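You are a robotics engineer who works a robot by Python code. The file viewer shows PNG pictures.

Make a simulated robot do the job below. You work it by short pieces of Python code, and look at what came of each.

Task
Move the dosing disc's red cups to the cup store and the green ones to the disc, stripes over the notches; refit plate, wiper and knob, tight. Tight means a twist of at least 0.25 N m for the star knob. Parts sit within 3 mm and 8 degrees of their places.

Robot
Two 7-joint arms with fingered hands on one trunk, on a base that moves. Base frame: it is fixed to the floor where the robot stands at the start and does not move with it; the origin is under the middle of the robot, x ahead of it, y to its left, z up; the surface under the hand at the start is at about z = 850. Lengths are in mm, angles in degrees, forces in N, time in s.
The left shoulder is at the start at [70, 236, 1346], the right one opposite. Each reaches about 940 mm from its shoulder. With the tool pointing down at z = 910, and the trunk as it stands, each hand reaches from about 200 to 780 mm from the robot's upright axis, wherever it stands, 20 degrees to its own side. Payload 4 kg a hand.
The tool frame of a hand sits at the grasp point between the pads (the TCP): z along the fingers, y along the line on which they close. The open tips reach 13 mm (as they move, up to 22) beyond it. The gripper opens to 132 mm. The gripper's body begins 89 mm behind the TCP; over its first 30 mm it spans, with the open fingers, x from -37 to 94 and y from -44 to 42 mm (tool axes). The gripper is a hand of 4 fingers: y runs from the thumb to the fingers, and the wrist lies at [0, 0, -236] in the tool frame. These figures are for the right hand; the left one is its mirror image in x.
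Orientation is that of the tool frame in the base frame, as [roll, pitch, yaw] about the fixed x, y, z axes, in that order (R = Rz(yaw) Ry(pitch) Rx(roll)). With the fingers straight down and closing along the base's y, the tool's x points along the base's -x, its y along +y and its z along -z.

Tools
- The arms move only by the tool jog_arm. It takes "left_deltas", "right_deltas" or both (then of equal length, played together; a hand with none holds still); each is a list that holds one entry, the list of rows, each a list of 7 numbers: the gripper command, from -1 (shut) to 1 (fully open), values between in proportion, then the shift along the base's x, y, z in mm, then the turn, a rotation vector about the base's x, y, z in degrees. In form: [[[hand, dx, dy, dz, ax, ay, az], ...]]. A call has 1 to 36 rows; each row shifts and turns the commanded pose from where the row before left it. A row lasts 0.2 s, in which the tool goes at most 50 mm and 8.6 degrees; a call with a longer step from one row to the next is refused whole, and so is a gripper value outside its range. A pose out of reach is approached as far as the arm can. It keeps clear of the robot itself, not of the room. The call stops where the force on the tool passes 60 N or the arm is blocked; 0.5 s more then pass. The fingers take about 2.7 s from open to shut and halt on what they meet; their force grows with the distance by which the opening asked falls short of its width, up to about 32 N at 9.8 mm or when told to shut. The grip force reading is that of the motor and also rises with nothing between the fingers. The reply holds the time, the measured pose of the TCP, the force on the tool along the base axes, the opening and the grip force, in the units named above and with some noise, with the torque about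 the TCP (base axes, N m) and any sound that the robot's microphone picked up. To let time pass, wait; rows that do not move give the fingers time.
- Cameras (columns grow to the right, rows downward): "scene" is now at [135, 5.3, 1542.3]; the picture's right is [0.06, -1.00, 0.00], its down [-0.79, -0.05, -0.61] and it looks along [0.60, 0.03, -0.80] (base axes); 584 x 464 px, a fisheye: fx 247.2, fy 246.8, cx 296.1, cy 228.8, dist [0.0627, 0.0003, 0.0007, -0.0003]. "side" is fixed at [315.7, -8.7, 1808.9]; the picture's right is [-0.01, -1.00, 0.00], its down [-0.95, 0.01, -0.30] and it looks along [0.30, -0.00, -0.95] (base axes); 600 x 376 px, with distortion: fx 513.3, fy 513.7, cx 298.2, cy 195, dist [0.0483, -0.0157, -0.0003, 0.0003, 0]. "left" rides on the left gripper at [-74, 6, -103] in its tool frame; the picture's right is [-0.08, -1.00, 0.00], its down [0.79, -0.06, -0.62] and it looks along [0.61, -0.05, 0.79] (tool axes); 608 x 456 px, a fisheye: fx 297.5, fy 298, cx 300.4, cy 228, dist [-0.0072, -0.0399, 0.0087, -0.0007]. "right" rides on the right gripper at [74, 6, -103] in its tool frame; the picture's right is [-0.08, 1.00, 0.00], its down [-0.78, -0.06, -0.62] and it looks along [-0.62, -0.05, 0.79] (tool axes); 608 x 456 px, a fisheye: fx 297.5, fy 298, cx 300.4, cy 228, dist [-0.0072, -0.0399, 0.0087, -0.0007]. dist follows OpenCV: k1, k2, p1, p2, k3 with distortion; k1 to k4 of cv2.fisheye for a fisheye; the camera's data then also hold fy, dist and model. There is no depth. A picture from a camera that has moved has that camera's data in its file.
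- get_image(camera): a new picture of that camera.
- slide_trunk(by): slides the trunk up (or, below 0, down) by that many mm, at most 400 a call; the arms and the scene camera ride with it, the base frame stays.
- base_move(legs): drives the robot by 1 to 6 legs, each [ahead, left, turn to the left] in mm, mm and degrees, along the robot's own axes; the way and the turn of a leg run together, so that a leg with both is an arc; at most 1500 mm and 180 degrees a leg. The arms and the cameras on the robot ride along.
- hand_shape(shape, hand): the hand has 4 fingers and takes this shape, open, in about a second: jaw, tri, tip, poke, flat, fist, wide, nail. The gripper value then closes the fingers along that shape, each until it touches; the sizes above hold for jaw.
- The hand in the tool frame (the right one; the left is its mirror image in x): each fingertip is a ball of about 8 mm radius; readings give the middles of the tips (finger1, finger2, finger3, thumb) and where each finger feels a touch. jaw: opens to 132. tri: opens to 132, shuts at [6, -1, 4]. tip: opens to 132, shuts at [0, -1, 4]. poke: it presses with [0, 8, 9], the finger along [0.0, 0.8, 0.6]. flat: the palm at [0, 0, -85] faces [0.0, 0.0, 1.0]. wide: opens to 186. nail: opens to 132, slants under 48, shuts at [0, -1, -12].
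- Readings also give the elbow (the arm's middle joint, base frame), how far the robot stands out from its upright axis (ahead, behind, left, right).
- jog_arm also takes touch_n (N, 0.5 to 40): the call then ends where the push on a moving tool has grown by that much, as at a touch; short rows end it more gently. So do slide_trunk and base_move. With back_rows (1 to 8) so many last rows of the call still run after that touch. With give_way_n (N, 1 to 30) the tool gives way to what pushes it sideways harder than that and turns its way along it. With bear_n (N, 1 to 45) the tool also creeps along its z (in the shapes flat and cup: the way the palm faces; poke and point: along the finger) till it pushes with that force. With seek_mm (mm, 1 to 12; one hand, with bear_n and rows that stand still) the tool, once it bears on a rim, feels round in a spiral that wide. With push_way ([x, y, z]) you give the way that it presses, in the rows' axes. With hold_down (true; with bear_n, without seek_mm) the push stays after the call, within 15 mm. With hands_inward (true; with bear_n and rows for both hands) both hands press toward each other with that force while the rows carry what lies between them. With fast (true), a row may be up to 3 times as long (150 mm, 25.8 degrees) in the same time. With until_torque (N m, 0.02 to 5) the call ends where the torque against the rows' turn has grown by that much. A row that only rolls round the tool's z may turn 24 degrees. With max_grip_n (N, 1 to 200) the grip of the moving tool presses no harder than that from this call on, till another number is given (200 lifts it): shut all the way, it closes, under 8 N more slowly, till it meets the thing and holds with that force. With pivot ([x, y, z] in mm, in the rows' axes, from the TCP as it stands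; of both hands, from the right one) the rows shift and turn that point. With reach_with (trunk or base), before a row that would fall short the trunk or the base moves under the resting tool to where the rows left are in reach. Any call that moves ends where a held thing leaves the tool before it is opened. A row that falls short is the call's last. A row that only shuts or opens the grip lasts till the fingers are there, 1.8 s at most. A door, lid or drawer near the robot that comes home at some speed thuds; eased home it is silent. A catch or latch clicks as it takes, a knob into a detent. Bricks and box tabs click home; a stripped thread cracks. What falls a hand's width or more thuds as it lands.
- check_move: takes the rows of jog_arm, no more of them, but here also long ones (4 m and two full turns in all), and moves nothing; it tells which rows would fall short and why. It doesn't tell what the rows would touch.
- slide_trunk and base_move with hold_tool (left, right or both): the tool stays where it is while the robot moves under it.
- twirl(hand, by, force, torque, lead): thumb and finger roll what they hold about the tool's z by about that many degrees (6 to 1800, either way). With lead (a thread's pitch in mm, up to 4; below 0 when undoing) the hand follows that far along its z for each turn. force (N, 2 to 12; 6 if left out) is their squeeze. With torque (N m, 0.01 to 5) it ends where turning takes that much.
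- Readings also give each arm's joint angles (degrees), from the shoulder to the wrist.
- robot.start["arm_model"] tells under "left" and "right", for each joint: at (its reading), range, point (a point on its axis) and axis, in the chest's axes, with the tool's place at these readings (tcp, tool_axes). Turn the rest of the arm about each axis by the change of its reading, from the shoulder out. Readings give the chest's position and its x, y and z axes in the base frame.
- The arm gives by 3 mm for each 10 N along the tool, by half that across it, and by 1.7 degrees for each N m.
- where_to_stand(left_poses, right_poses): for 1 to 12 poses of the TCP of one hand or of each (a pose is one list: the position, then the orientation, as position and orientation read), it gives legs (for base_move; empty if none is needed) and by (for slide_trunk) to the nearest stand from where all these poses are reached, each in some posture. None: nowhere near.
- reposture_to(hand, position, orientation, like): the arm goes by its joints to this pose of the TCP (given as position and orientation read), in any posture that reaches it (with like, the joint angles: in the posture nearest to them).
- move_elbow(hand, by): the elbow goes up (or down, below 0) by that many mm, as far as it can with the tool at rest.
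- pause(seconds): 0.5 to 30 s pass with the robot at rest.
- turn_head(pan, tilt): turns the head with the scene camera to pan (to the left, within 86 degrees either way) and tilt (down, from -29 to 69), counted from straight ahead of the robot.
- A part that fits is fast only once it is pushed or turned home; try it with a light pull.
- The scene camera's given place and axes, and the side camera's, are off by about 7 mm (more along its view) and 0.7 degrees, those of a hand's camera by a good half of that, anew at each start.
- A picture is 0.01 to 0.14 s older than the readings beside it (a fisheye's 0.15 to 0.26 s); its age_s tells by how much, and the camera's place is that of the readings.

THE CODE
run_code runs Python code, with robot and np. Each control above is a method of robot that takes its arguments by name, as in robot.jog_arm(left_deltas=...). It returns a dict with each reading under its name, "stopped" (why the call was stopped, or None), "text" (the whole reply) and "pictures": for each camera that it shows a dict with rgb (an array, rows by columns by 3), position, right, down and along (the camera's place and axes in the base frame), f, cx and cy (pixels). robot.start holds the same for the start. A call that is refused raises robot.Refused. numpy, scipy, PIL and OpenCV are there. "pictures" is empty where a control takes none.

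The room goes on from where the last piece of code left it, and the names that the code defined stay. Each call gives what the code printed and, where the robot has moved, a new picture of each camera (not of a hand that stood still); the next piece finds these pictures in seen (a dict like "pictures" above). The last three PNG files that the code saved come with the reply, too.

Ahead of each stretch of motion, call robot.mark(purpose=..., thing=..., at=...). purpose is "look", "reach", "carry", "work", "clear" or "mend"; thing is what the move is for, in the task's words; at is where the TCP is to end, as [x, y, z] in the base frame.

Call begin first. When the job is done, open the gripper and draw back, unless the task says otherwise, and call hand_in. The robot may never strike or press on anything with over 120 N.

Request:
begin()

```text
The code runs in /workdir/runs/start0.
t: 0.0
left_position: [433.4, 218.7, 1164.0]
left_orientation: [180.0, -0.1, -179.9]
left_force: [0.1, 0.4, -0.1]
left_wrist_torque: [-0.02, -0.01, 0.0]
left_width: 131.6
left_grip_force: 0.1
left_shape: jaw
left_fingertips: [[-23.2, 73.8, 5.7], [-0.2, 73.8, 5.0], [22.9, 73.8, 5.1], [0.3, -76.4, 4.0]]
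left_joint angles: [125.4, 46.9, -107.9, 124.6, -83.7, 24.2, -104.7]
left_elbow: [288.5, 468.3, 1489.2]
right_position: [553.8, -154.7, 1215.6]
right_orientation: [-180.0, -0.1, -180.0]
right_force: [0.4, 0.4, -0.4]
right_wrist_torque: [0.04, 0.01, 0.0]
right_width: 131.9
right_grip_force: 0.2
right_shape: jaw
right_fingertips: [[23.2, 74.2, 4.8], [0.6, 74.4, 4.7], [-22.7, 74.6, 5.0], [-0.2, -74.9, 4.1]]
right_joint angles: [126.4, 25.3, -113.0, 91.2, -83.7, 32.2, 61.0]
right_elbow: [341.2, -360.7, 1530.3]
trunk travel left (down, up): [-825.0, 115.0]
robot x, y, heading: [-3.3, -2.6, 0.0]
stands out: [607.0, 288.0, 544.0, 437.0]
chest position: [4.9, 0.3, 1344.8]
chest axes: [[1.0, 0.0, -0.0036], [0.0, 1.0, -0.0005], [0.0036, 0.0005, 1.0]]
head pan, tilt: [3.3, 52.5]
at 0 s; pictures: scene, right, left, side
```

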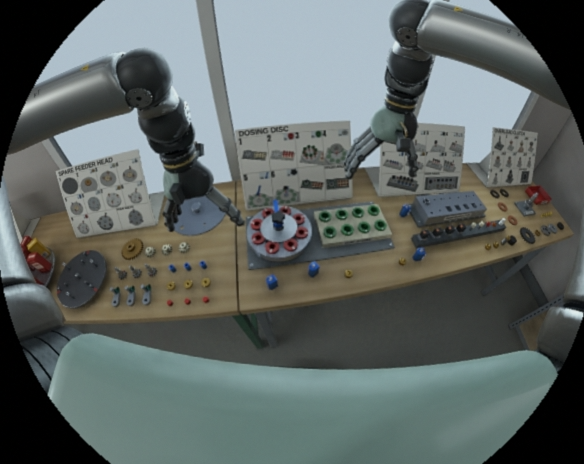

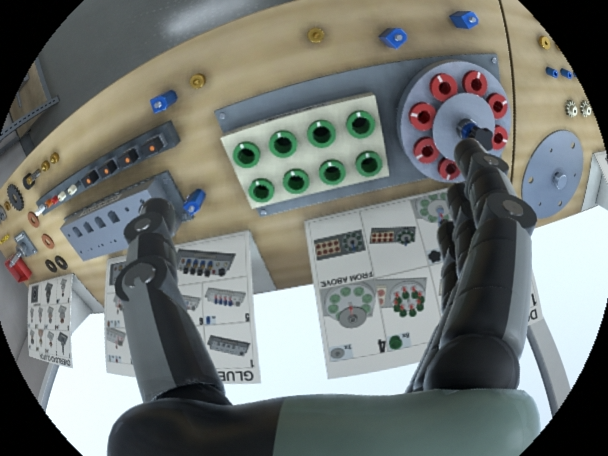

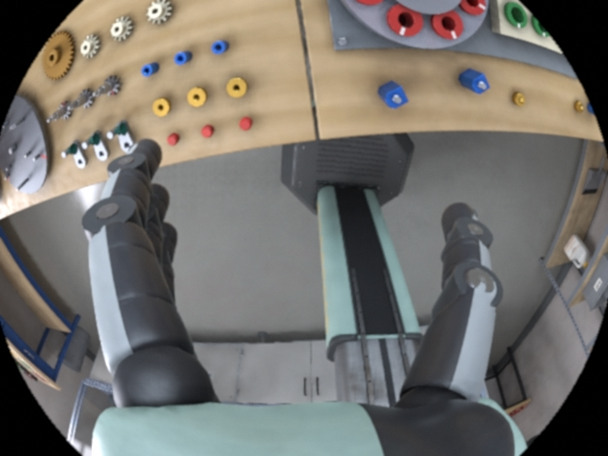

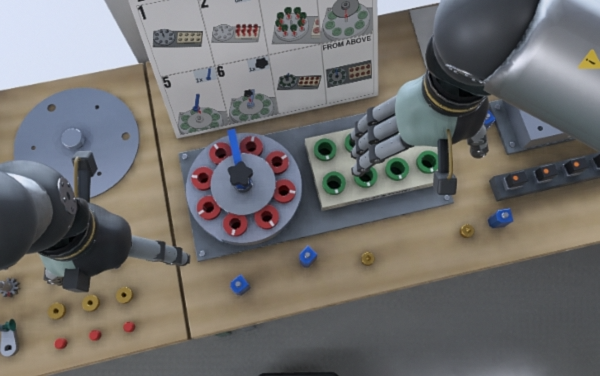

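```python
import numpy as np, cv2, os
from PIL import Image
print(os.getcwd())
st=robot.start
print(st.keys())
for k,v in st['pictures'].items():
    print(k,{a:(b if a!='rgb' else b.shape) for a,b in v.items()})
def crop(p,box,s,name):
    rgb=p['rgb'] if isinstance(p,dict) else p
    im=Image.fromarray(np.asarray(rgb).astype(np.uint8)).crop(box)
    im=im.resize((int(im.width*s),int(im.height*s)),Image.LANCZOS); im.save(name); return im
P=st['pictures']
crop(P['side'],(130,0,460,280),4,'a.png')
crop(P['scene'],(225,110,405,290),6,'b.png')
crop(P['right'],(200,30,560,390),3.5,'c.png')
print(st['arm_model'])
```

```text
/workdir/runs/start0
dict_keys(['stopped', 'text', 't', 'left_position', 'left_orientation', 'left_force', 'left_wrist_torque', 'left_width', 'left_grip_force', 'left_shape', 'left_fingertips', 'left_joint angles', 'left_elbow', 'right_position', 'right_orientation', 'right_force', 'right_wrist_torque', 'right_width', 'right_grip_force', 'right_shape', 'right_fingertips', 'right_joint angles', 'right_elbow', 'trunk travel left (down, up)', 'robot x, y, heading', 'stands out', 'chest position', 'chest axes', 'head pan, tilt', 'pictures', 'arm_model'])
scene {'position': array([ 135. ,    5.3, 1542.3]), 'right': array([ 5.800e-02, -9.983e-01,  3.000e-04]), 'down': array([-0.7943, -0.0463, -0.6058]), 'along': array([ 0.6048,  0.0349, -0.7956]), 'f': 247.2, 'cx': 296.1, 'cy': 228.8, 'fy': 246.8, 'dist': array([ 0.0627,  0.0003,  0.0007, -0.0003]), 'model': 'fisheye', 'age_s': 0.199, 'rgb': (464, 584, 3)}
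right {'position': array([ 479.1, -149.8, 1320.1]), 'right': array([7.78e-02, 9.97e-01, 5.00e-04]), 'down': array([ 0.7858, -0.0616,  0.6154]), 'along': array([ 0.6136, -0.0475, -0.7882]), 'f': 297.5, 'cx': 300.4, 'cy': 228.0, 'fy': 298.0, 'dist': array([-0.0072, -0.0399,  0.0087, -0.0007]), 'model': 'fisheye', 'age_s': 0.228, 'rgb': (456, 608, 3)}
left {'position': array([ 508. ,  223.3, 1267.7]), 'right': array([ 7.720e-02, -9.971e-01,  1.000e-04]), 'down': array([-0.7842, -0.0606,  0.6175]), 'along': array([-0.6157, -0.0478, -0.7866]), 'f': 297.5, 'cx': 300.4, 'cy': 228.0, 'fy': 298.0, 'dist': array([-0.0072, -0.0399,  0.0087, -0.0007]), 'model': 'fisheye', 'age_s': 0.196, 'rgb': (456, 608, 3)}
side {'position': array([ 315.7,   -8.7, 1808.9]), 'right': array([-0.0108, -0.9999,  0.    ]), 'down': array([-0.9533,  0.0103, -0.3017]), 'along': array([ 0.3017, -0.0032, -0.9534]), 'f': 513.3, 'cx': 298.2, 'cy': 195.0, 'fy': 513.7, 'dist': array([ 0.0483, -0.0157, -0.0003,  0.0003,  0.    ]), 'model': 'radial', 'age_s': 0.08, 'rgb': (376, 600, 3)}
{'left': {'at': [125.41, 46.9, -107.89, 124.58, -83.71, 24.21, -104.72], 'range': [[-66.0, 170.0], [-23.0, 147.0], [-147.0, 147.0], [2.0, 144.0], [-84.0, 84.0], [-115.0, 115.0], [-172.0, 172.0]], 'point': [[65.2, 161.6, 0.6], [65.2, 234.9, 0.6], [123.1, 311.0, 42.1], [281.5, 468.0, 143.8], [392.4, 209.2, 129.2], [423.9, 217.5, 57.8], [424.3, 217.5, 2.8]], 'axis': [[0.0, -1.0, -0.0005], [-0.5824, -0.0004, 0.8129], [-0.5555, -0.73, -0.3983], [0.3718, 0.2104, -0.9042], [-0.8794, -0.232, -0.4156], [-0.2547, 0.967, -0.001], [-0.0061, -0.0006, 1.0]], 'slides': [False, False, False, False, False, False, False], 'tcp': [425.4, 217.6, -178.5], 'tool_axes': [[-1.0, -0.0006, -0.0061], [-0.0006, 1.0, 0.0006], [0.0061, 0.0006, -1.0]]}, 'right':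 {'at': [126.44, 25.29, -112.99, 91.19, -83.71, 32.23, 61.03], 'range': [[-66.0, 170.0], [-23.0, 147.0], [-147.0, 147.0], [2.0, 144.0], [-84.0, 84.0], [-115.0, 115.0], [-172.0, 172.0]], 'point': [[65.2, -162.9, 0.4], [65.2, -236.1, 0.4], [140.8, -280.7, 56.6], [334.4, -358.5, 185.3], [507.0, -135.7, 177.2], [544.0, -156.0, 111.0], [544.3, -156.0, 56.0]], 'axis': [[0.0, -1.0, -0.0005], [0.5969, 0.0004, -0.8023], [0.7254, -0.4275, 0.5395], [-0.4156, 0.3527, 0.8384], [0.7367, -0.4101, 0.5377], [0.4847, 0.8747, 0.003], [0.006, 0.0001, -1.0]], 'slides': [False, False, False, False, False, False, False], 'tcp': [545.4, -156.0, -125.3], 'tool_axes': [[-1.0, 0.0003, -0.006], [0.0003, 1.0, 0.0001], [0.006, 0.0001, -1.0]]}}
at 0 s; pictures: a.png, b.png, c.png
```

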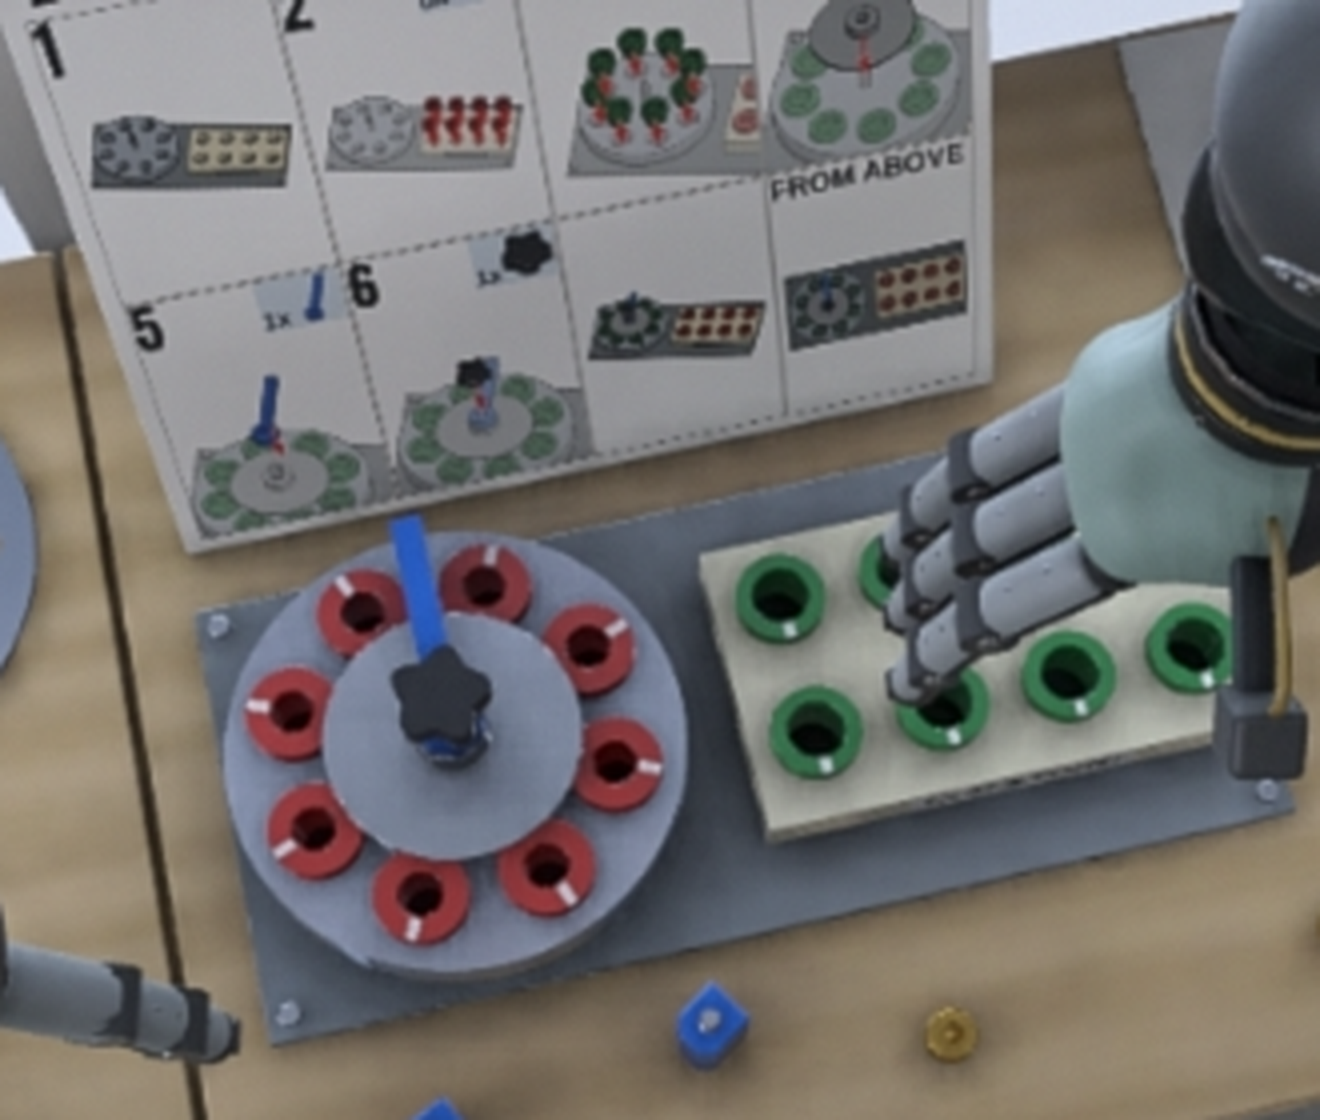

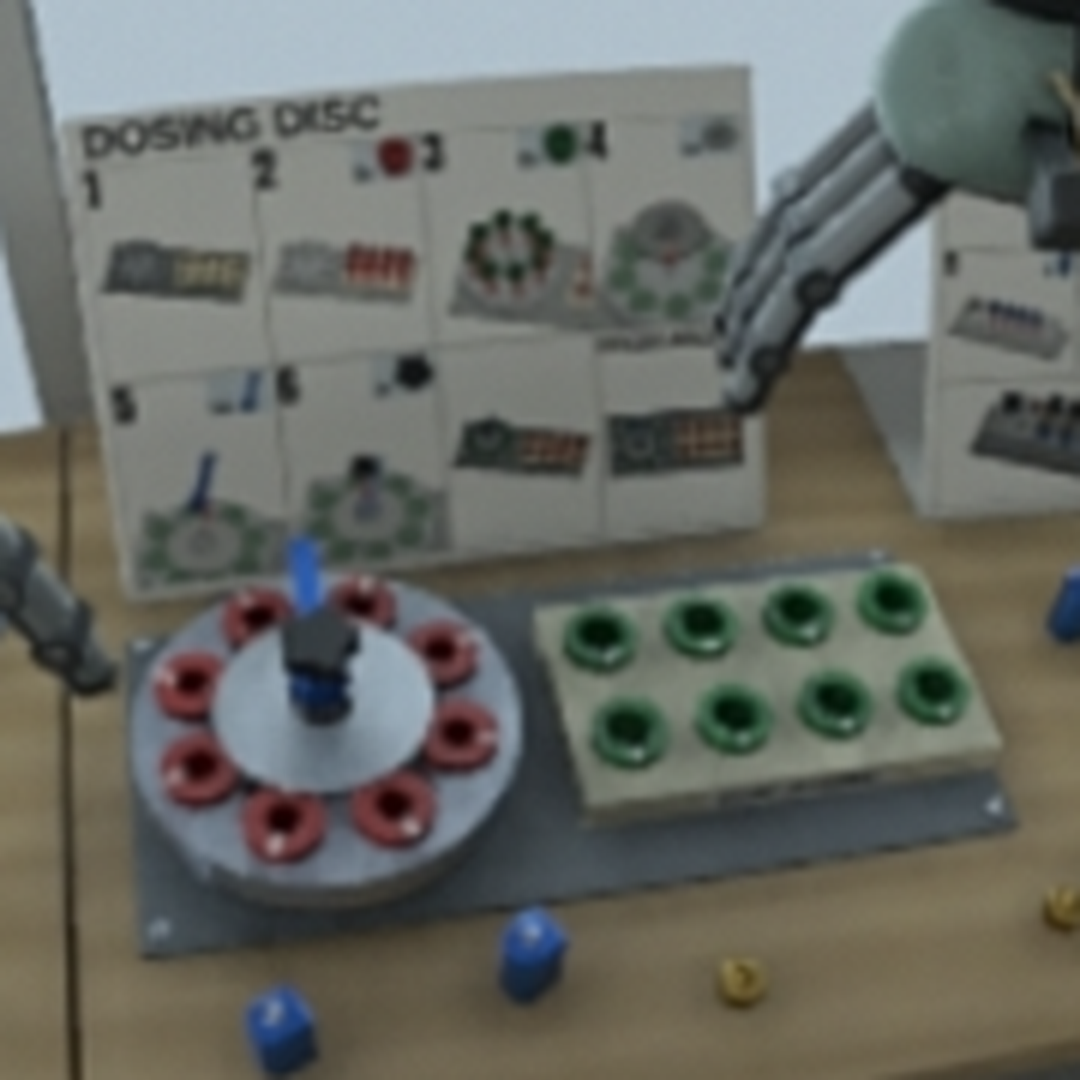

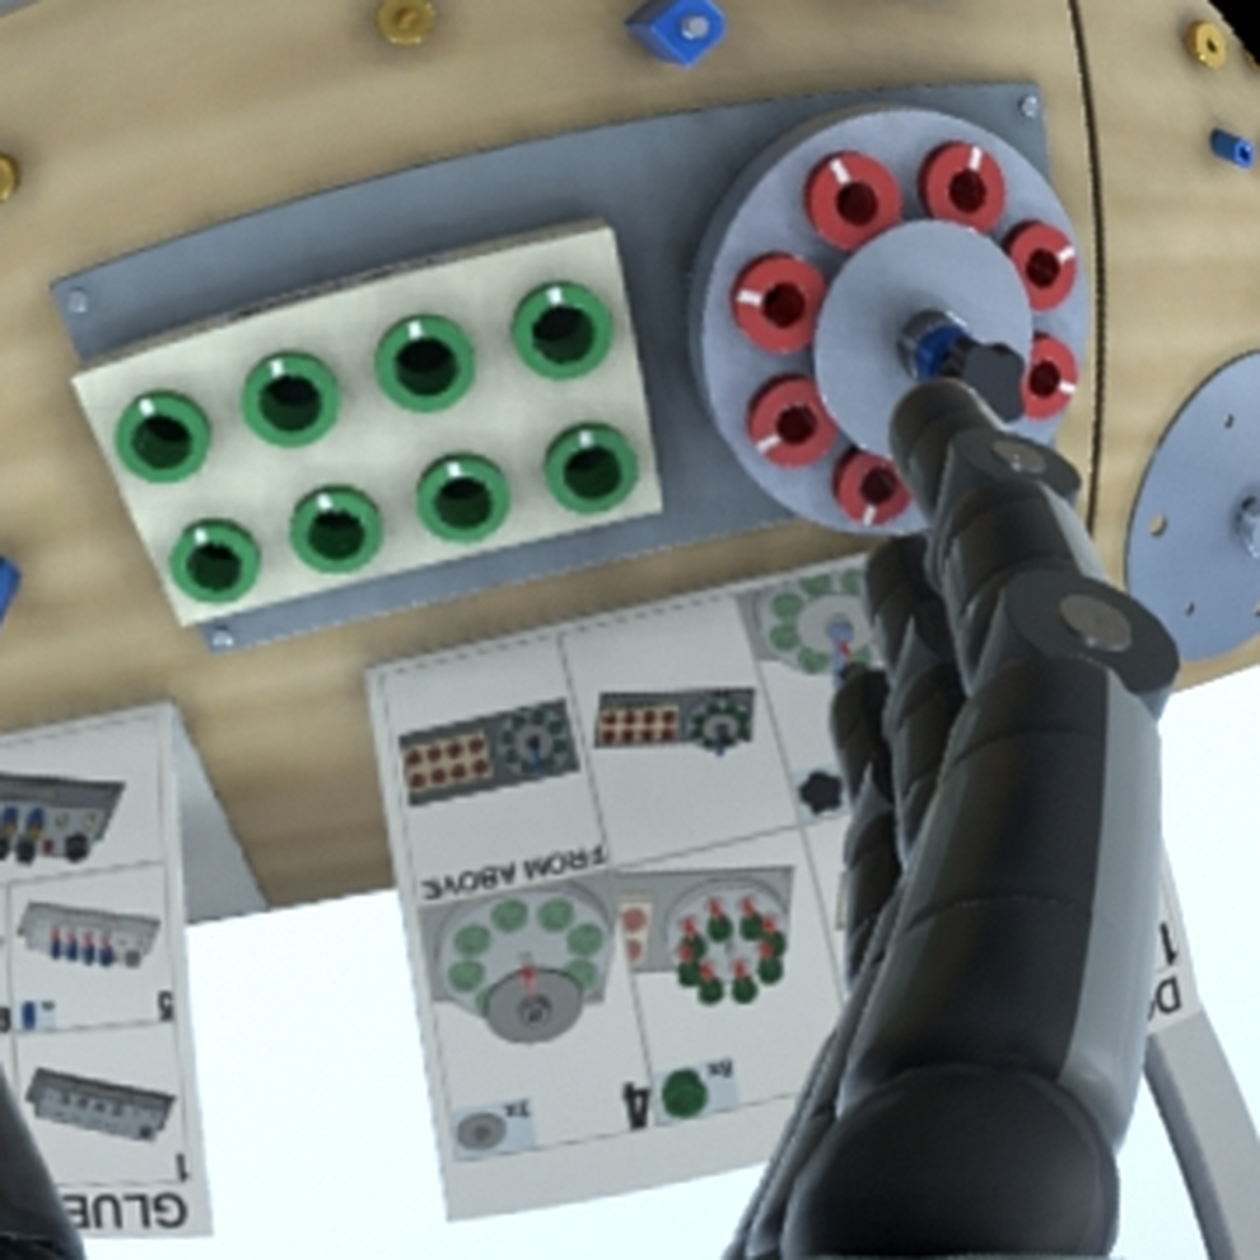

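```python
from scipy.spatial.transform import Rotation as Rot
from scipy.optimize import least_squares
def Kof(p): return np.array([[p['f'],0,p['cx']],[0,p['fy'],p['cy']],[0,0,1.]])
def Rof(p):
    R=np.array([p['right'],p['down'],p['along']],float); U,_,V=np.linalg.svd(R); return U@V
def proj(p,X):
    X=np.atleast_2d(np.asarray(X,float)); c=(X-p['position'])@Rof(p).T
    d=p['dist']
    if p['model']=='fisheye':
        r=np.hypot(c[:,0],c[:,1]); th=np.arctan2(r,c[:,2]); t2=th*th
        td=th*(1+d[0]*t2+d[1]*t2**2+d[2]*t2**3+d[3]*t2**4); s=td/np.maximum(r,1e-9)
        x,y=c[:,0]*s,c[:,1]*s
    else:
        a,b=c[:,0]/c[:,2],c[:,1]/c[:,2]; r2=a*a+b*b; k=1+d[0]*r2+d[1]*r2**2+d[4]*r2**3
        x=a*k+2*d[2]*a*b+d[3]*(r2+2*a*a); y=b*k+d[2]*(r2+2*b*b)+2*d[3]*a*b
    return np.stack([p['f']*x+p['cx'],p['fy']*y+p['cy']],1)
def ray(p,uv):
    uv=np.atleast_2d(np.asarray(uv,float)); d=p['dist']
    x=(uv[:,0]-p['cx'])/p['f']; y=(uv[:,1]-p['cy'])/p['fy']
    if p['model']=='fisheye':
        td=np.hypot(x,y); th=td.copy()
        for i in range(20):
            t2=th*th; th=td/(1+d[0]*t2+d[1]*t2**2+d[2]*t2**3+d[3]*t2**4)
        s=np.sin(th)/np.maximum(td,1e-9); c=np.stack([x*s,y*s,np.cos(th)],1)
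    else:
        u=cv2.undistortPoints(uv.reshape(-1,1,2),Kof(p),np.array(d)).reshape(-1,2)
        c=np.c_[u,np.ones(len(u))]; c/=np.linalg.norm(c,axis=1)[:,None]
    return c@Rof(p)
def onz(p,uv,z):
    r=ray(p,uv); t=(z-p['position'][2])/r[:,2]; return p['position']+r*t[:,None]
def tri(obs):
    A=np.zeros((3,3));b=np.zeros(3)
    for p,uv in obs:
        r=ray(p,uv)[0]; M=np.eye(3)-np.outer(r,r); A+=M; b+=M@p['position']
    X=np.linalg.solve(A,b)
    return X,[np.round(proj(p,X)[0]-uv,1) for p,uv in obs]
def grab(cam,n=6):
    ps=[]
    for i in range(n):
        r=robot.get_image(camera=cam); ps.append(r['pictures'][cam])
    p=dict(ps[-1]); p['rgb']=np.mean([q['rgb'].astype(float) for q in ps],0)
    for k in ['position','right','down','along']: p[k]=np.mean([q[k] for q in ps],0)
    return p
def ortho(p,c,half,z,s=6,name=None,grid=10,gain=1):
    # top view: up=+x, right=-y
    hx,hy=(half,half) if np.isscalar(half) else half
    xs=c[0]+hx-(np.arange(int(2*hx*s))+.5)/s; ys=c[1]+hy-(np.arange(int(2*hy*s))+.5)/s
    X,Y=np.meshgrid(xs,ys,indexing='ij'); uv=proj(p,np.c_[X.ravel(),Y.ravel(),np.full(X.size,z)]).astype(np.float32)
    im=cv2.remap(np.asarray(p['rgb'],np.float32),uv[:,0].reshape(X.shape),uv[:,1].reshape(X.shape),cv2.INTER_CUBIC)
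    im=np.clip(im*gain,0,255).astype(np.uint8)
    if grid:
        for x in np.arange(np.ceil((c[0]-hx)/grid)*grid,c[0]+hx,grid):
            v=int((c[0]+hx-x)*s); cv2.line(im,(0,v),(12,v),(255,255,0),1); cv2.putText(im,str(int(x)),(14,v+4),0,0.4,(255,255,0),1)
        for y in np.arange(np.ceil((c[1]-hy)/grid)*grid,c[1]+hy,grid):
            u=int((c[1]+hy-y)*s); cv2.line(im,(u,0),(u,12),(255,255,0),1); cv2.putText(im,str(int(y)),(u-12,24),0,0.4,(255,255,0),1)
    if name: Image.fromarray(im).save(name)
    return im
G0={c:grab(c,8) for c in ['side','scene','right','left']}
print(robot.get_image(camera='side')['text'])
crop(G0['side'],(170,115,320,265),8,'a.png')
crop(G0['right'],(385,45,525,195),8,'b.png')
crop(G0['left'],(320,0,608,130),5,'c.png')
```

```text
taken
at 0 s; pictures: a.png, b.png, c.png
```

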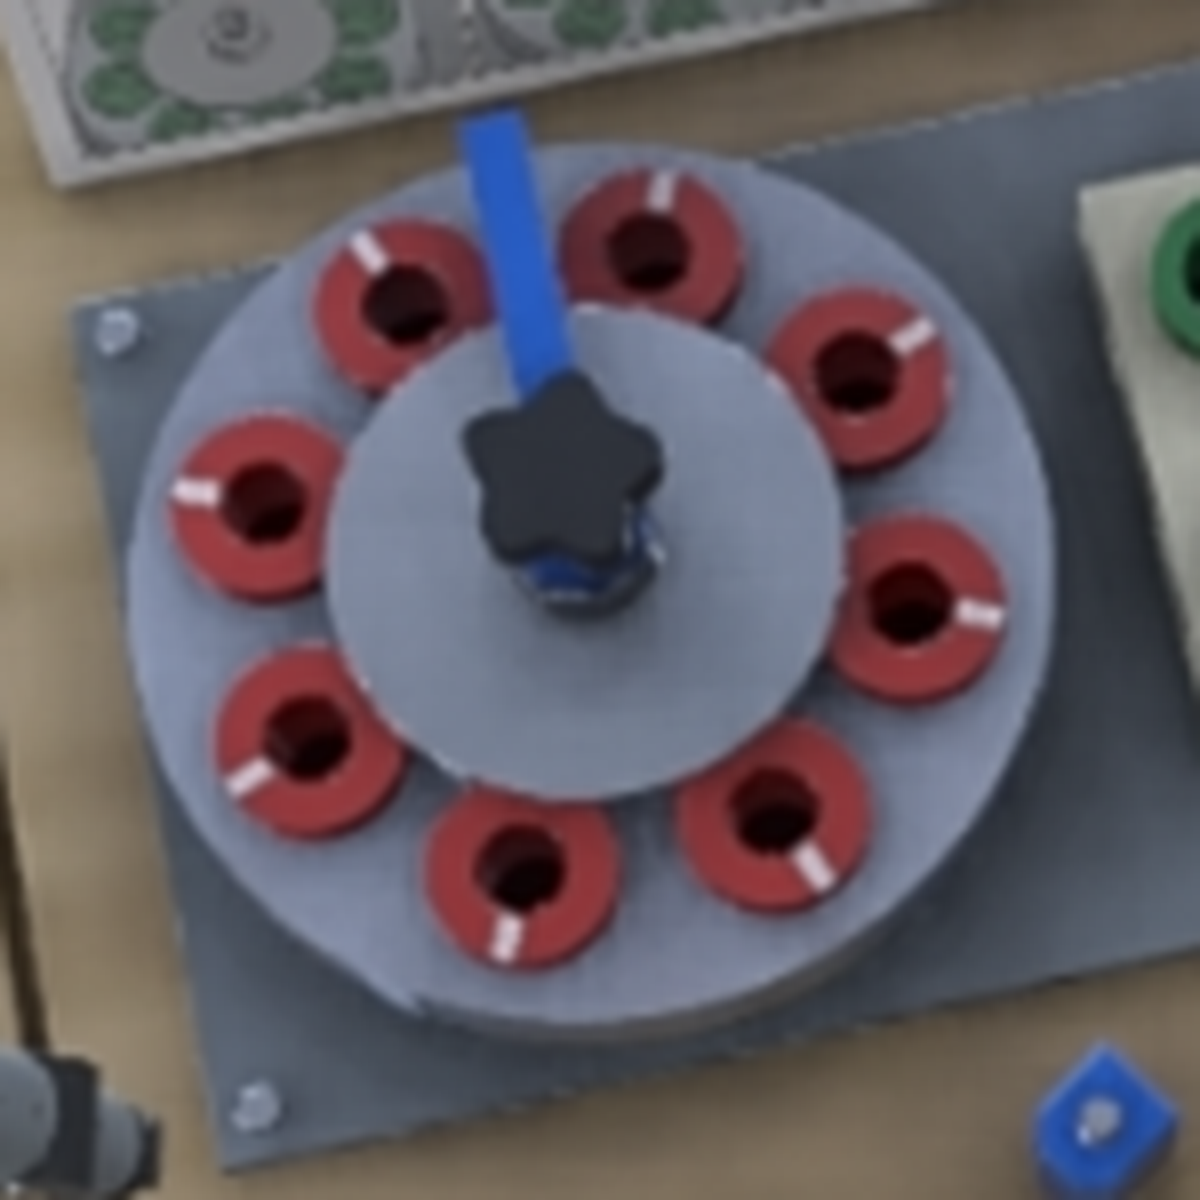

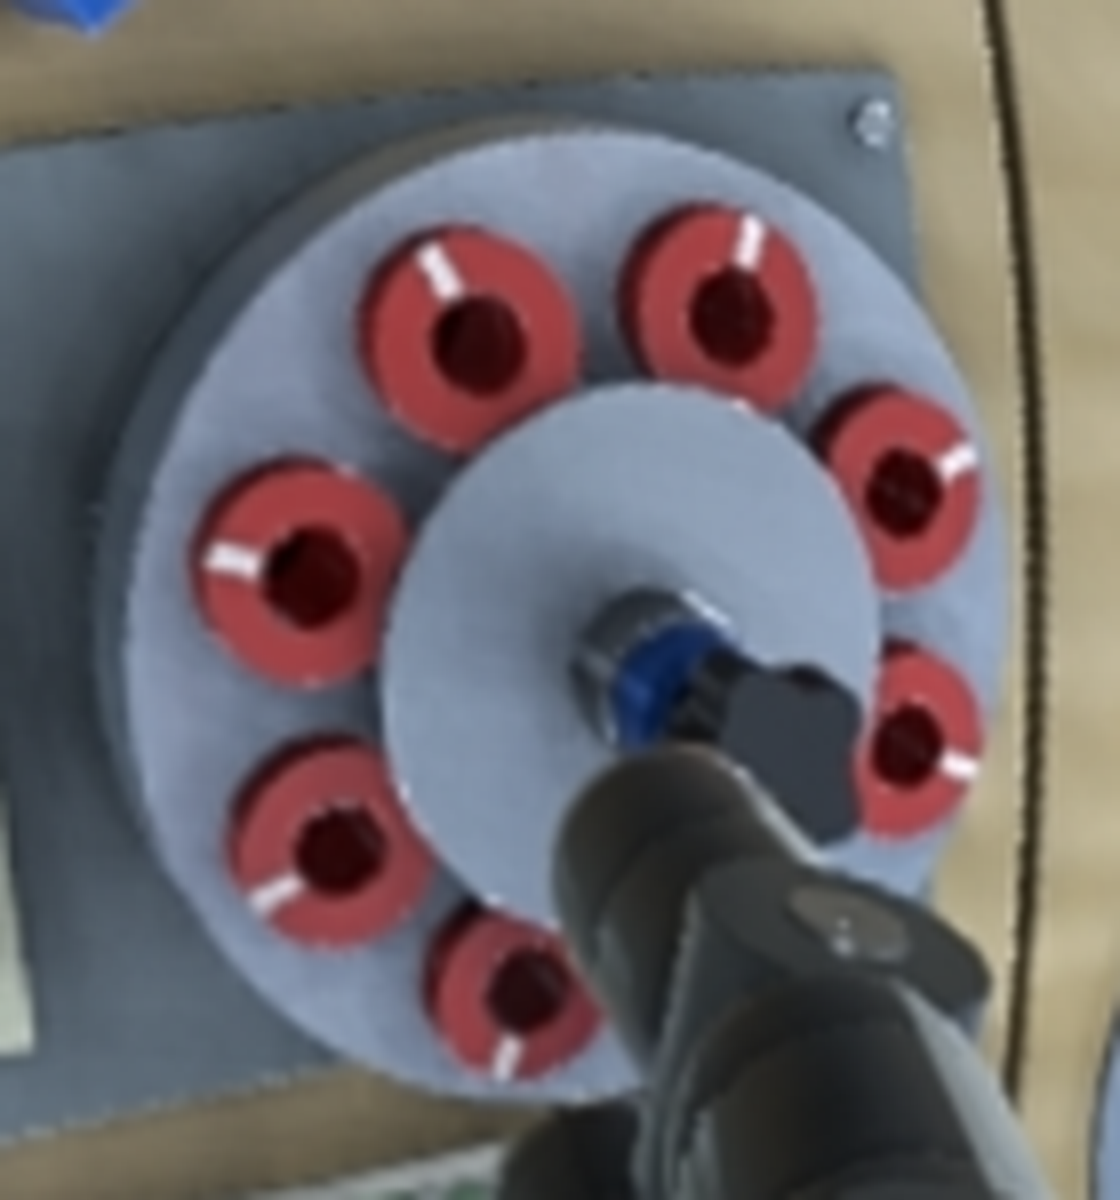

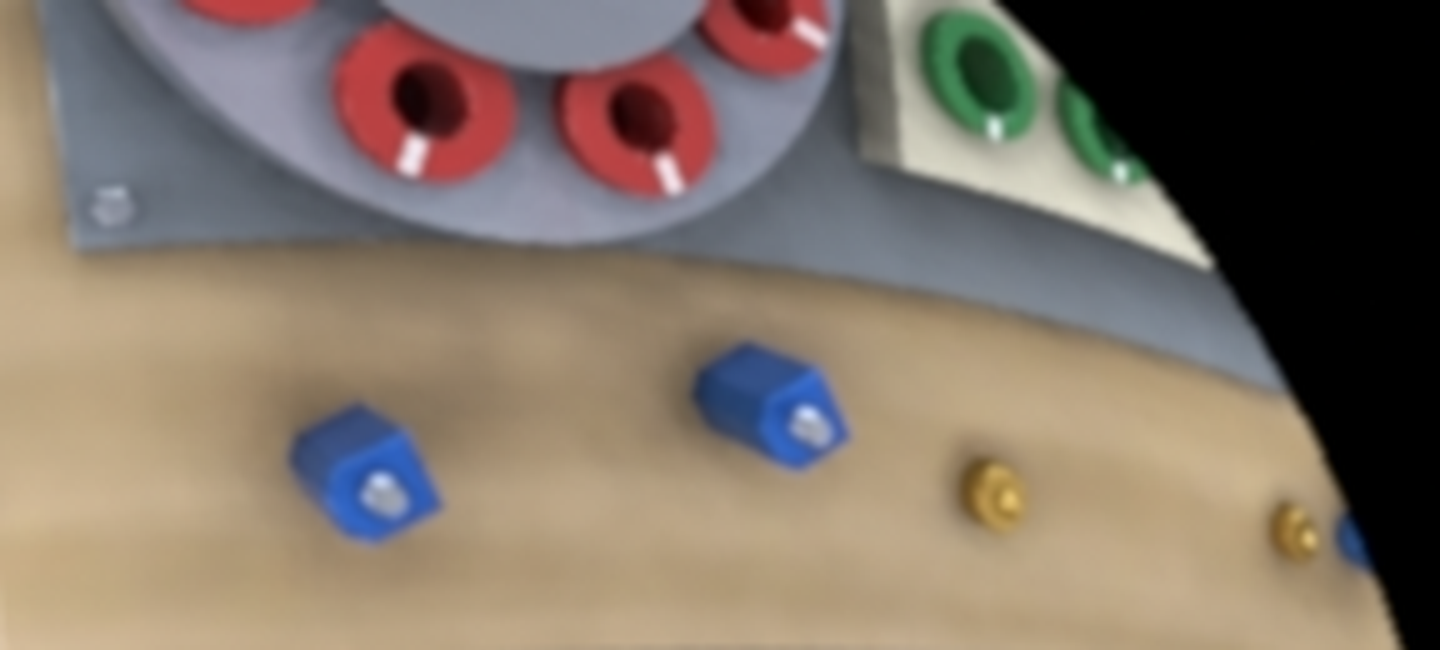

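```python
def px(box,s,u,v): return np.array([box[0]+(u+.5)/s-.5,box[1]+(v+.5)/s-.5])
S=lambda u,v:(G0['side'],px((170,115),8,u,v))
R_=lambda u,v:(G0['right'],px((385,45),8,u,v))
L_=lambda u,v:(G0['left'],px((320,0),5,u,v))
C=lambda u,v:(G0['scene'],px((225,110),6,u,v))
pts={'r_a':[S(521,867),R_(731,317),L_(431,100),C(283,821)],
'r_b':[S(773,811),R_(480,343),L_(643,117),C(395,805)],
'r_c':[S(909,602),R_(312,577),C(460,733)],
'r_d':[S(856,370),R_(340,849),C(441,650)],
'r_e':[S(648,252),R_(526,990),C(362,603)],
'r_g':[S(263,502),R_(907,745),C(189,683)],
'r_h':[S(307,737),R_(904,492),C(198,766)],
'st_a':[S(508,937),R_(750,243),L_(413,156)],
'st_b':[S(813,867),R_(438,272),L_(669,174)],
'st_c':[S(980,613),R_(232,560),L_(810,33)],
'bolt':[S(256,1107),R_(873,122),L_(113,207),C(158,930)],
'corner':[S(224,1170),R_(893,66),L_(75,250),C(143,958)],
'knob':[S(563,472),R_(790,752),C(320,640)],
}
for k,o in pts.items():
    X,e=tri(o); print(k,X.round(1),e)
    if len(o)>=3 and o[2][0] is G0['left']: print('   hands',tri(o[1:3]))
```

```text
r_a [543.6 104.4 916.3] [array([-1. ,  1.8]), array([-2. ,  0.1]), array([0.5, 0.5]), array([-0.4, -1.2])]
   hands (array([543.11217781, 106.15961422, 919.4134232 ]), [array([-0. ,  0.4]), array([-0.1,  0.5])])
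r_b [555.9  48.6 916.3] [array([-1.3,  1.8]), array([-2.3,  0.8]), array([0.7, 0.9]), array([-0.5, -0.9])]
   hands (array([555.19151155,  51.18961655, 918.9022411 ]), [array([-0. ,  0.8]), array([-0.2,  0.8])])
r_c [602.8  17.1 918.6] [array([-0.8,  2.5]), array([-2. ,  0.8]), array([-0.3, -1.1])]
r_d [659.7  29.7 917. ] [array([-1. ,  2.7]), array([-1.8,  1.3]), array([-0.2, -0.9])]
r_e [689.9  76.9 918.5] [array([-0.2,  2.3]), array([-1.4,  1.1]), array([-0.5, -0.8])]
r_g [629.9 165.5 916.3] [array([-0.8,  2.2]), array([-1.4,  0.2]), array([-0.1, -1.1])]
r_h [573.4 152.  918.5] [array([-0.5,  2. ]), array([-1.4, -0. ]), array([-0.3, -1.1])]
st_a [528.3 107.2 920.6] [array([-1.5,  0.9]), array([-0.8,  0.8]), array([1.5, 0.3])]
   hands (array([527.52703939, 108.93154697, 920.07937664]), [array([-0. ,  0.4]), array([-0.1,  0.5])])
st_b [543.3  40.  919.1] [array([-1.6,  1.2]), array([-1. ,  1.3]), array([1.2, 0.5])]
   hands (array([542.30771462,  41.71793217, 918.73794455]), [array([-0. ,  0.7]), array([-0.2,  0.8])])
st_c [601.6   2.4 918. ] [array([-1.7,  1.8]), array([-1.2,  1.8]), array([1.1, 0.2])]
   hands (array([600.02050454,   4.35780817, 917.91367682]), [array([0. , 0.7]), array([-0.2,  0.6])])
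bolt [499.9 169.  871.5] [array([-0.8,  1.2]), array([-1.5,  0.1]), array([0.5, 0.8]), array([-0.5, -0.9])]
   hands (array([500.01432475, 170.19299827, 874.43002624]), [array([-0.1,  0.5]), array([-0.1,  0.7])])
corner [486.  176.5 866.9] [array([-0.8,  1.3]), array([-1.9,  0.1]), array([0.7, 1.2]), array([-0.8, -1.2])]
   hands (array([486.29220305, 178.1267625 , 870.49425143]), [array([-0.1,  0.7]), array([-0.2,  1. ])])
knob [611.3  88.7 979.9] [array([-0.5,  3.5]), array([-1.9,  1.6]), array([-0.5, -1.3])]
at 0 s; pictures: none, as the robot has not moved
```

```python
ortho(G0['side'],(640,0),(300,480),860,s=1.5,name='a.png',grid=50)
ortho(G0['scene'],(640,0),(300,480),860,s=1.5,name='b.png',grid=50,gain=1.3)
crop(G0['side'],(130,0,390,145),5.5,'c.png')
```

```text
at 0 s; pictures: a.png, b.png, c.png
```

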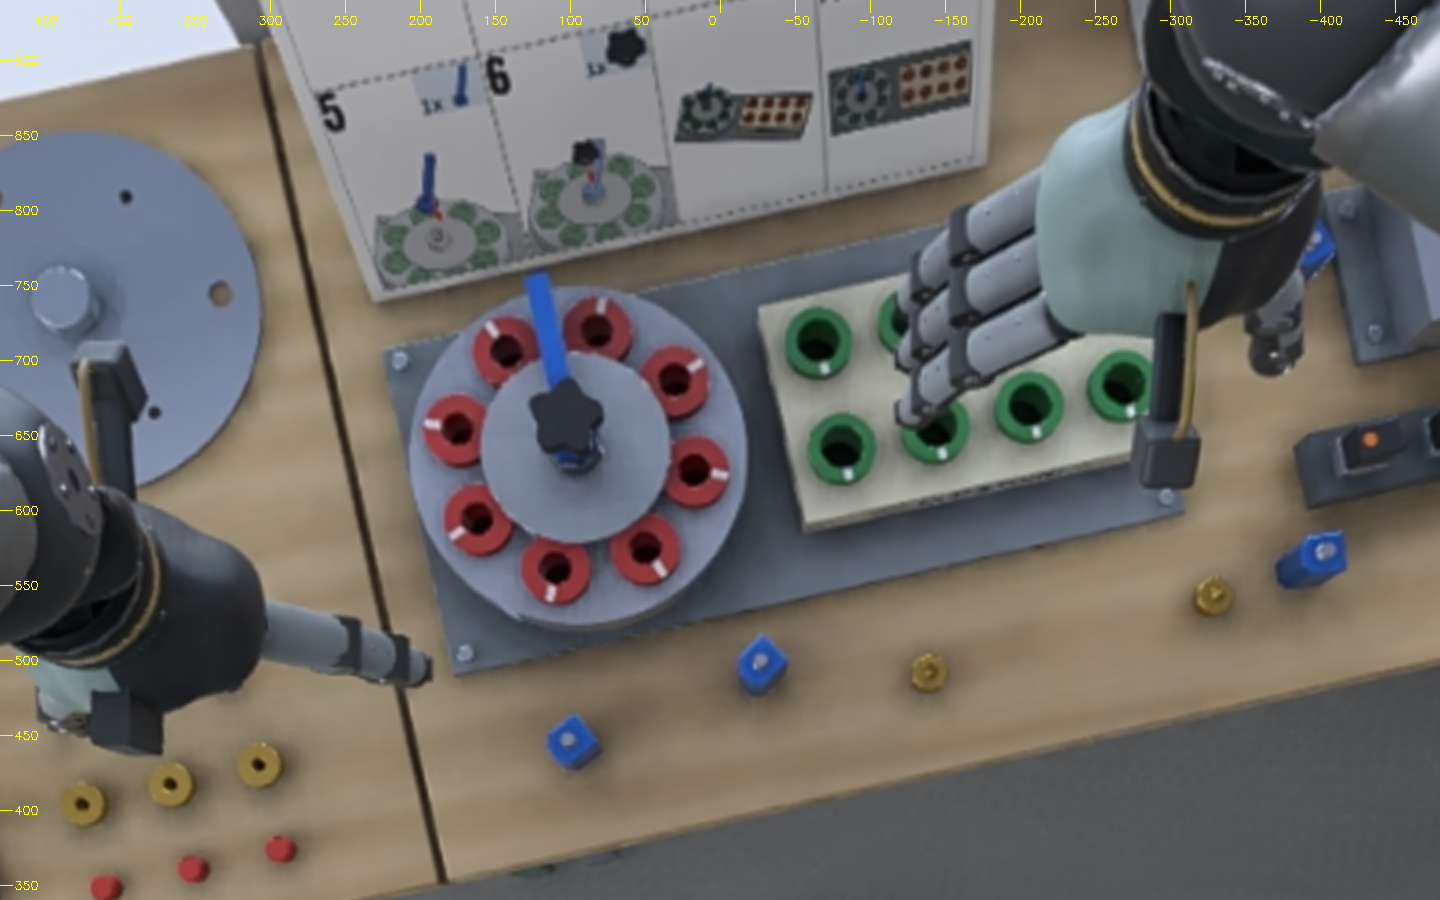

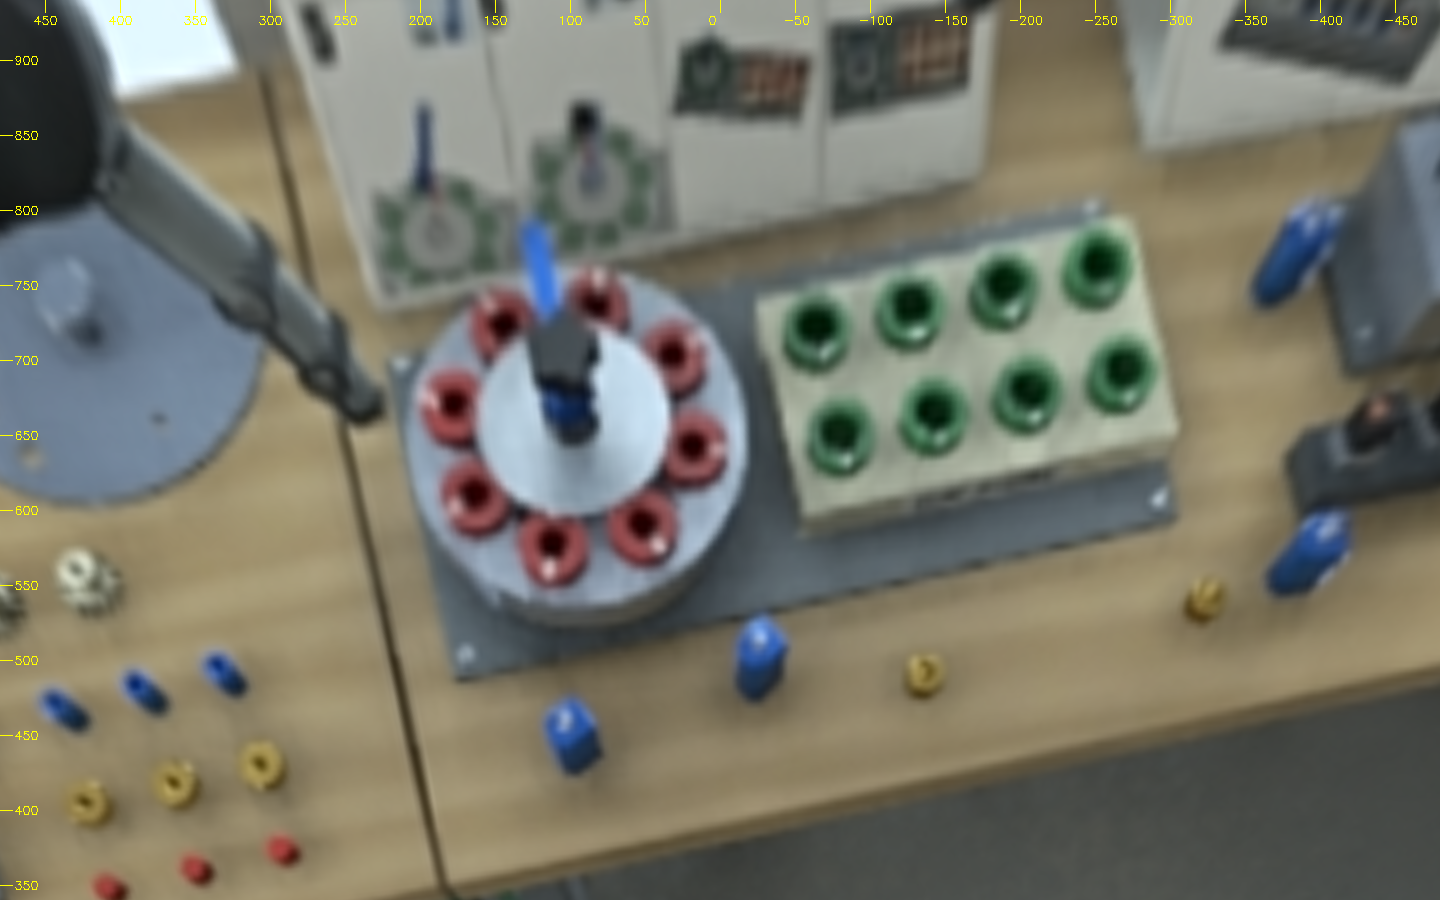

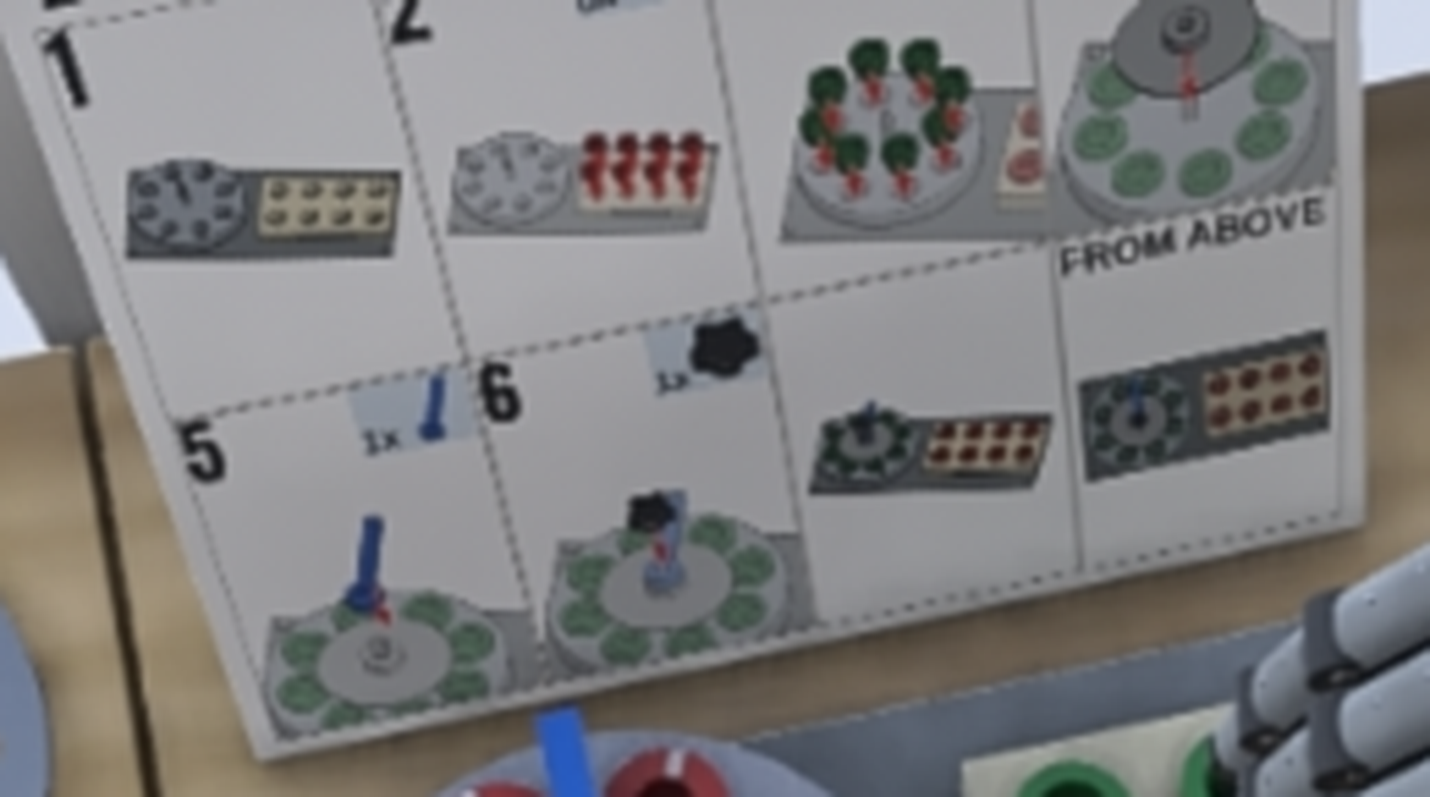

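```python
crop(G0['right'],(215,85,395,215),7,'a.png')
crop(G0['side'],(295,115,450,220),8,'b.png')
crop(G0['scene'],(245,190,315,270),14,'c.png')
AM=st['arm_model']
def fk(side,q):
    m=AM[side]; R=np.eye(3); t=np.zeros(3); pts=[]; axs=[]
    for i in range(7):
        a=np.array(m['axis'][i],float); a/=np.linalg.norm(a); p=np.array(m['point'][i],float)
        pts.append(R@p+t); axs.append(R@a)
        Ri=Rot.from_rotvec(a*np.radians(q[i]-m['at'][i])).as_matrix()
        t=R@(p-Ri@p)+t; R=R@Ri
    return R@np.array(m['tcp'])+t, R@np.array(m['tool_axes']).T, np.array(pts), np.array(axs)
for s in ['left','right']:
    p,R,pts,axs=fk(s,st[s+'_joint angles']); print(p,R.round(2))
    for q in [[0,0,0,0,0,0,0],[0,0,0,90,0,0,0]]:
        p,R,pts,axs=fk(s,q); print(s,q,p.round(0),'\n',np.c_[pts.round(0),axs.round(2)],'\n',R.round(2))
```

```text
[ 425.29733521  217.59972255 -178.65317169] [[-1.   -0.    0.01]
 [-0.    1.    0.  ]
 [-0.01  0.   -1.  ]]
left [0, 0, 0, 0, 0, 0, 0] [  69.  235. -942.] 
 [[  65.  162.    1.    0.   -1.   -0.]
 [  65.  235.    1.    1.    0.    0.]
 [  66.  235. -104.   -0.   -0.    1.]
 [  98.  235. -347.   -0.   -1.   -0.]
 [  67.  235. -627.    1.   -0.    0.]
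 [  68.  235. -705.   -0.   -1.   -0.]
 [  68.  235. -760.   -0.   -0.    1.]] 
 [[ 0.  1.  0.]
 [ 1. -0.  0.]
 [ 0.  0. -1.]]
left [0, 0, 0, 90, 0, 0, 0] [ 693.  235. -376.] 
 [[  65.  162.    1.    0.   -1.   -0.]
 [  65.  235.    1.    1.    0.    0.]
 [  66.  235. -104.   -0.   -0.    1.]
 [  98.  235. -347.   -0.   -1.   -0.]
 [ 378.  235. -377.   -0.   -0.    1.]
 [ 457.  235. -377.   -0.   -1.   -0.]
 [ 512.  235. -377.   -1.    0.   -0.]] 
 [[ 0. -0.  1.]
 [ 1. -0. -0.]
 [ 0.  1.  0.]]
[ 545.40447778 -156.12421973 -125.69981898] [[-1.   -0.    0.01]
 [-0.    1.   -0.  ]
 [-0.01 -0.   -1.  ]]
right [0, 0, 0, 0, 0, 0, 0] [  69. -236. -942.] 
 [[  65. -163.    0.    0.   -1.   -0.]
 [  65. -236.    0.   -1.    0.   -0.]
 [  66. -236. -104.    0.    0.   -1.]
 [  98. -236. -347.   -0.   -1.   -0.]
 [  68. -236. -627.   -1.    0.   -0.]
 [  68. -236. -706.    0.   -1.   -0.]
 [  68. -236. -761.    0.    0.   -1.]] 
 [[-0.  1.  0.]
 [ 1.  0.  0.]
 [ 0.  0. -1.]]
right [0, 0, 0, 90, 0, 0, 0] [ 693. -236. -376.] 
 [[  65. -163.    0.    0.   -1.   -0.]
 [  65. -236.    0.   -1.    0.   -0.]
 [  66. -236. -104.    0.    0.   -1.]
 [  98. -236. -347.   -0.   -1.   -0.]
 [ 378. -236. -377.    0.    0.   -1.]
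 [ 457. -236. -377.   -0.   -1.   -0.]
 [ 512. -236. -377.    1.   -0.    0.]] 
 [[ 0. -0.  1.]
 [ 1. -0. -0.]
 [ 0.  1.  0.]]
at 0 s; pictures: a.png, b.png, c.png
```

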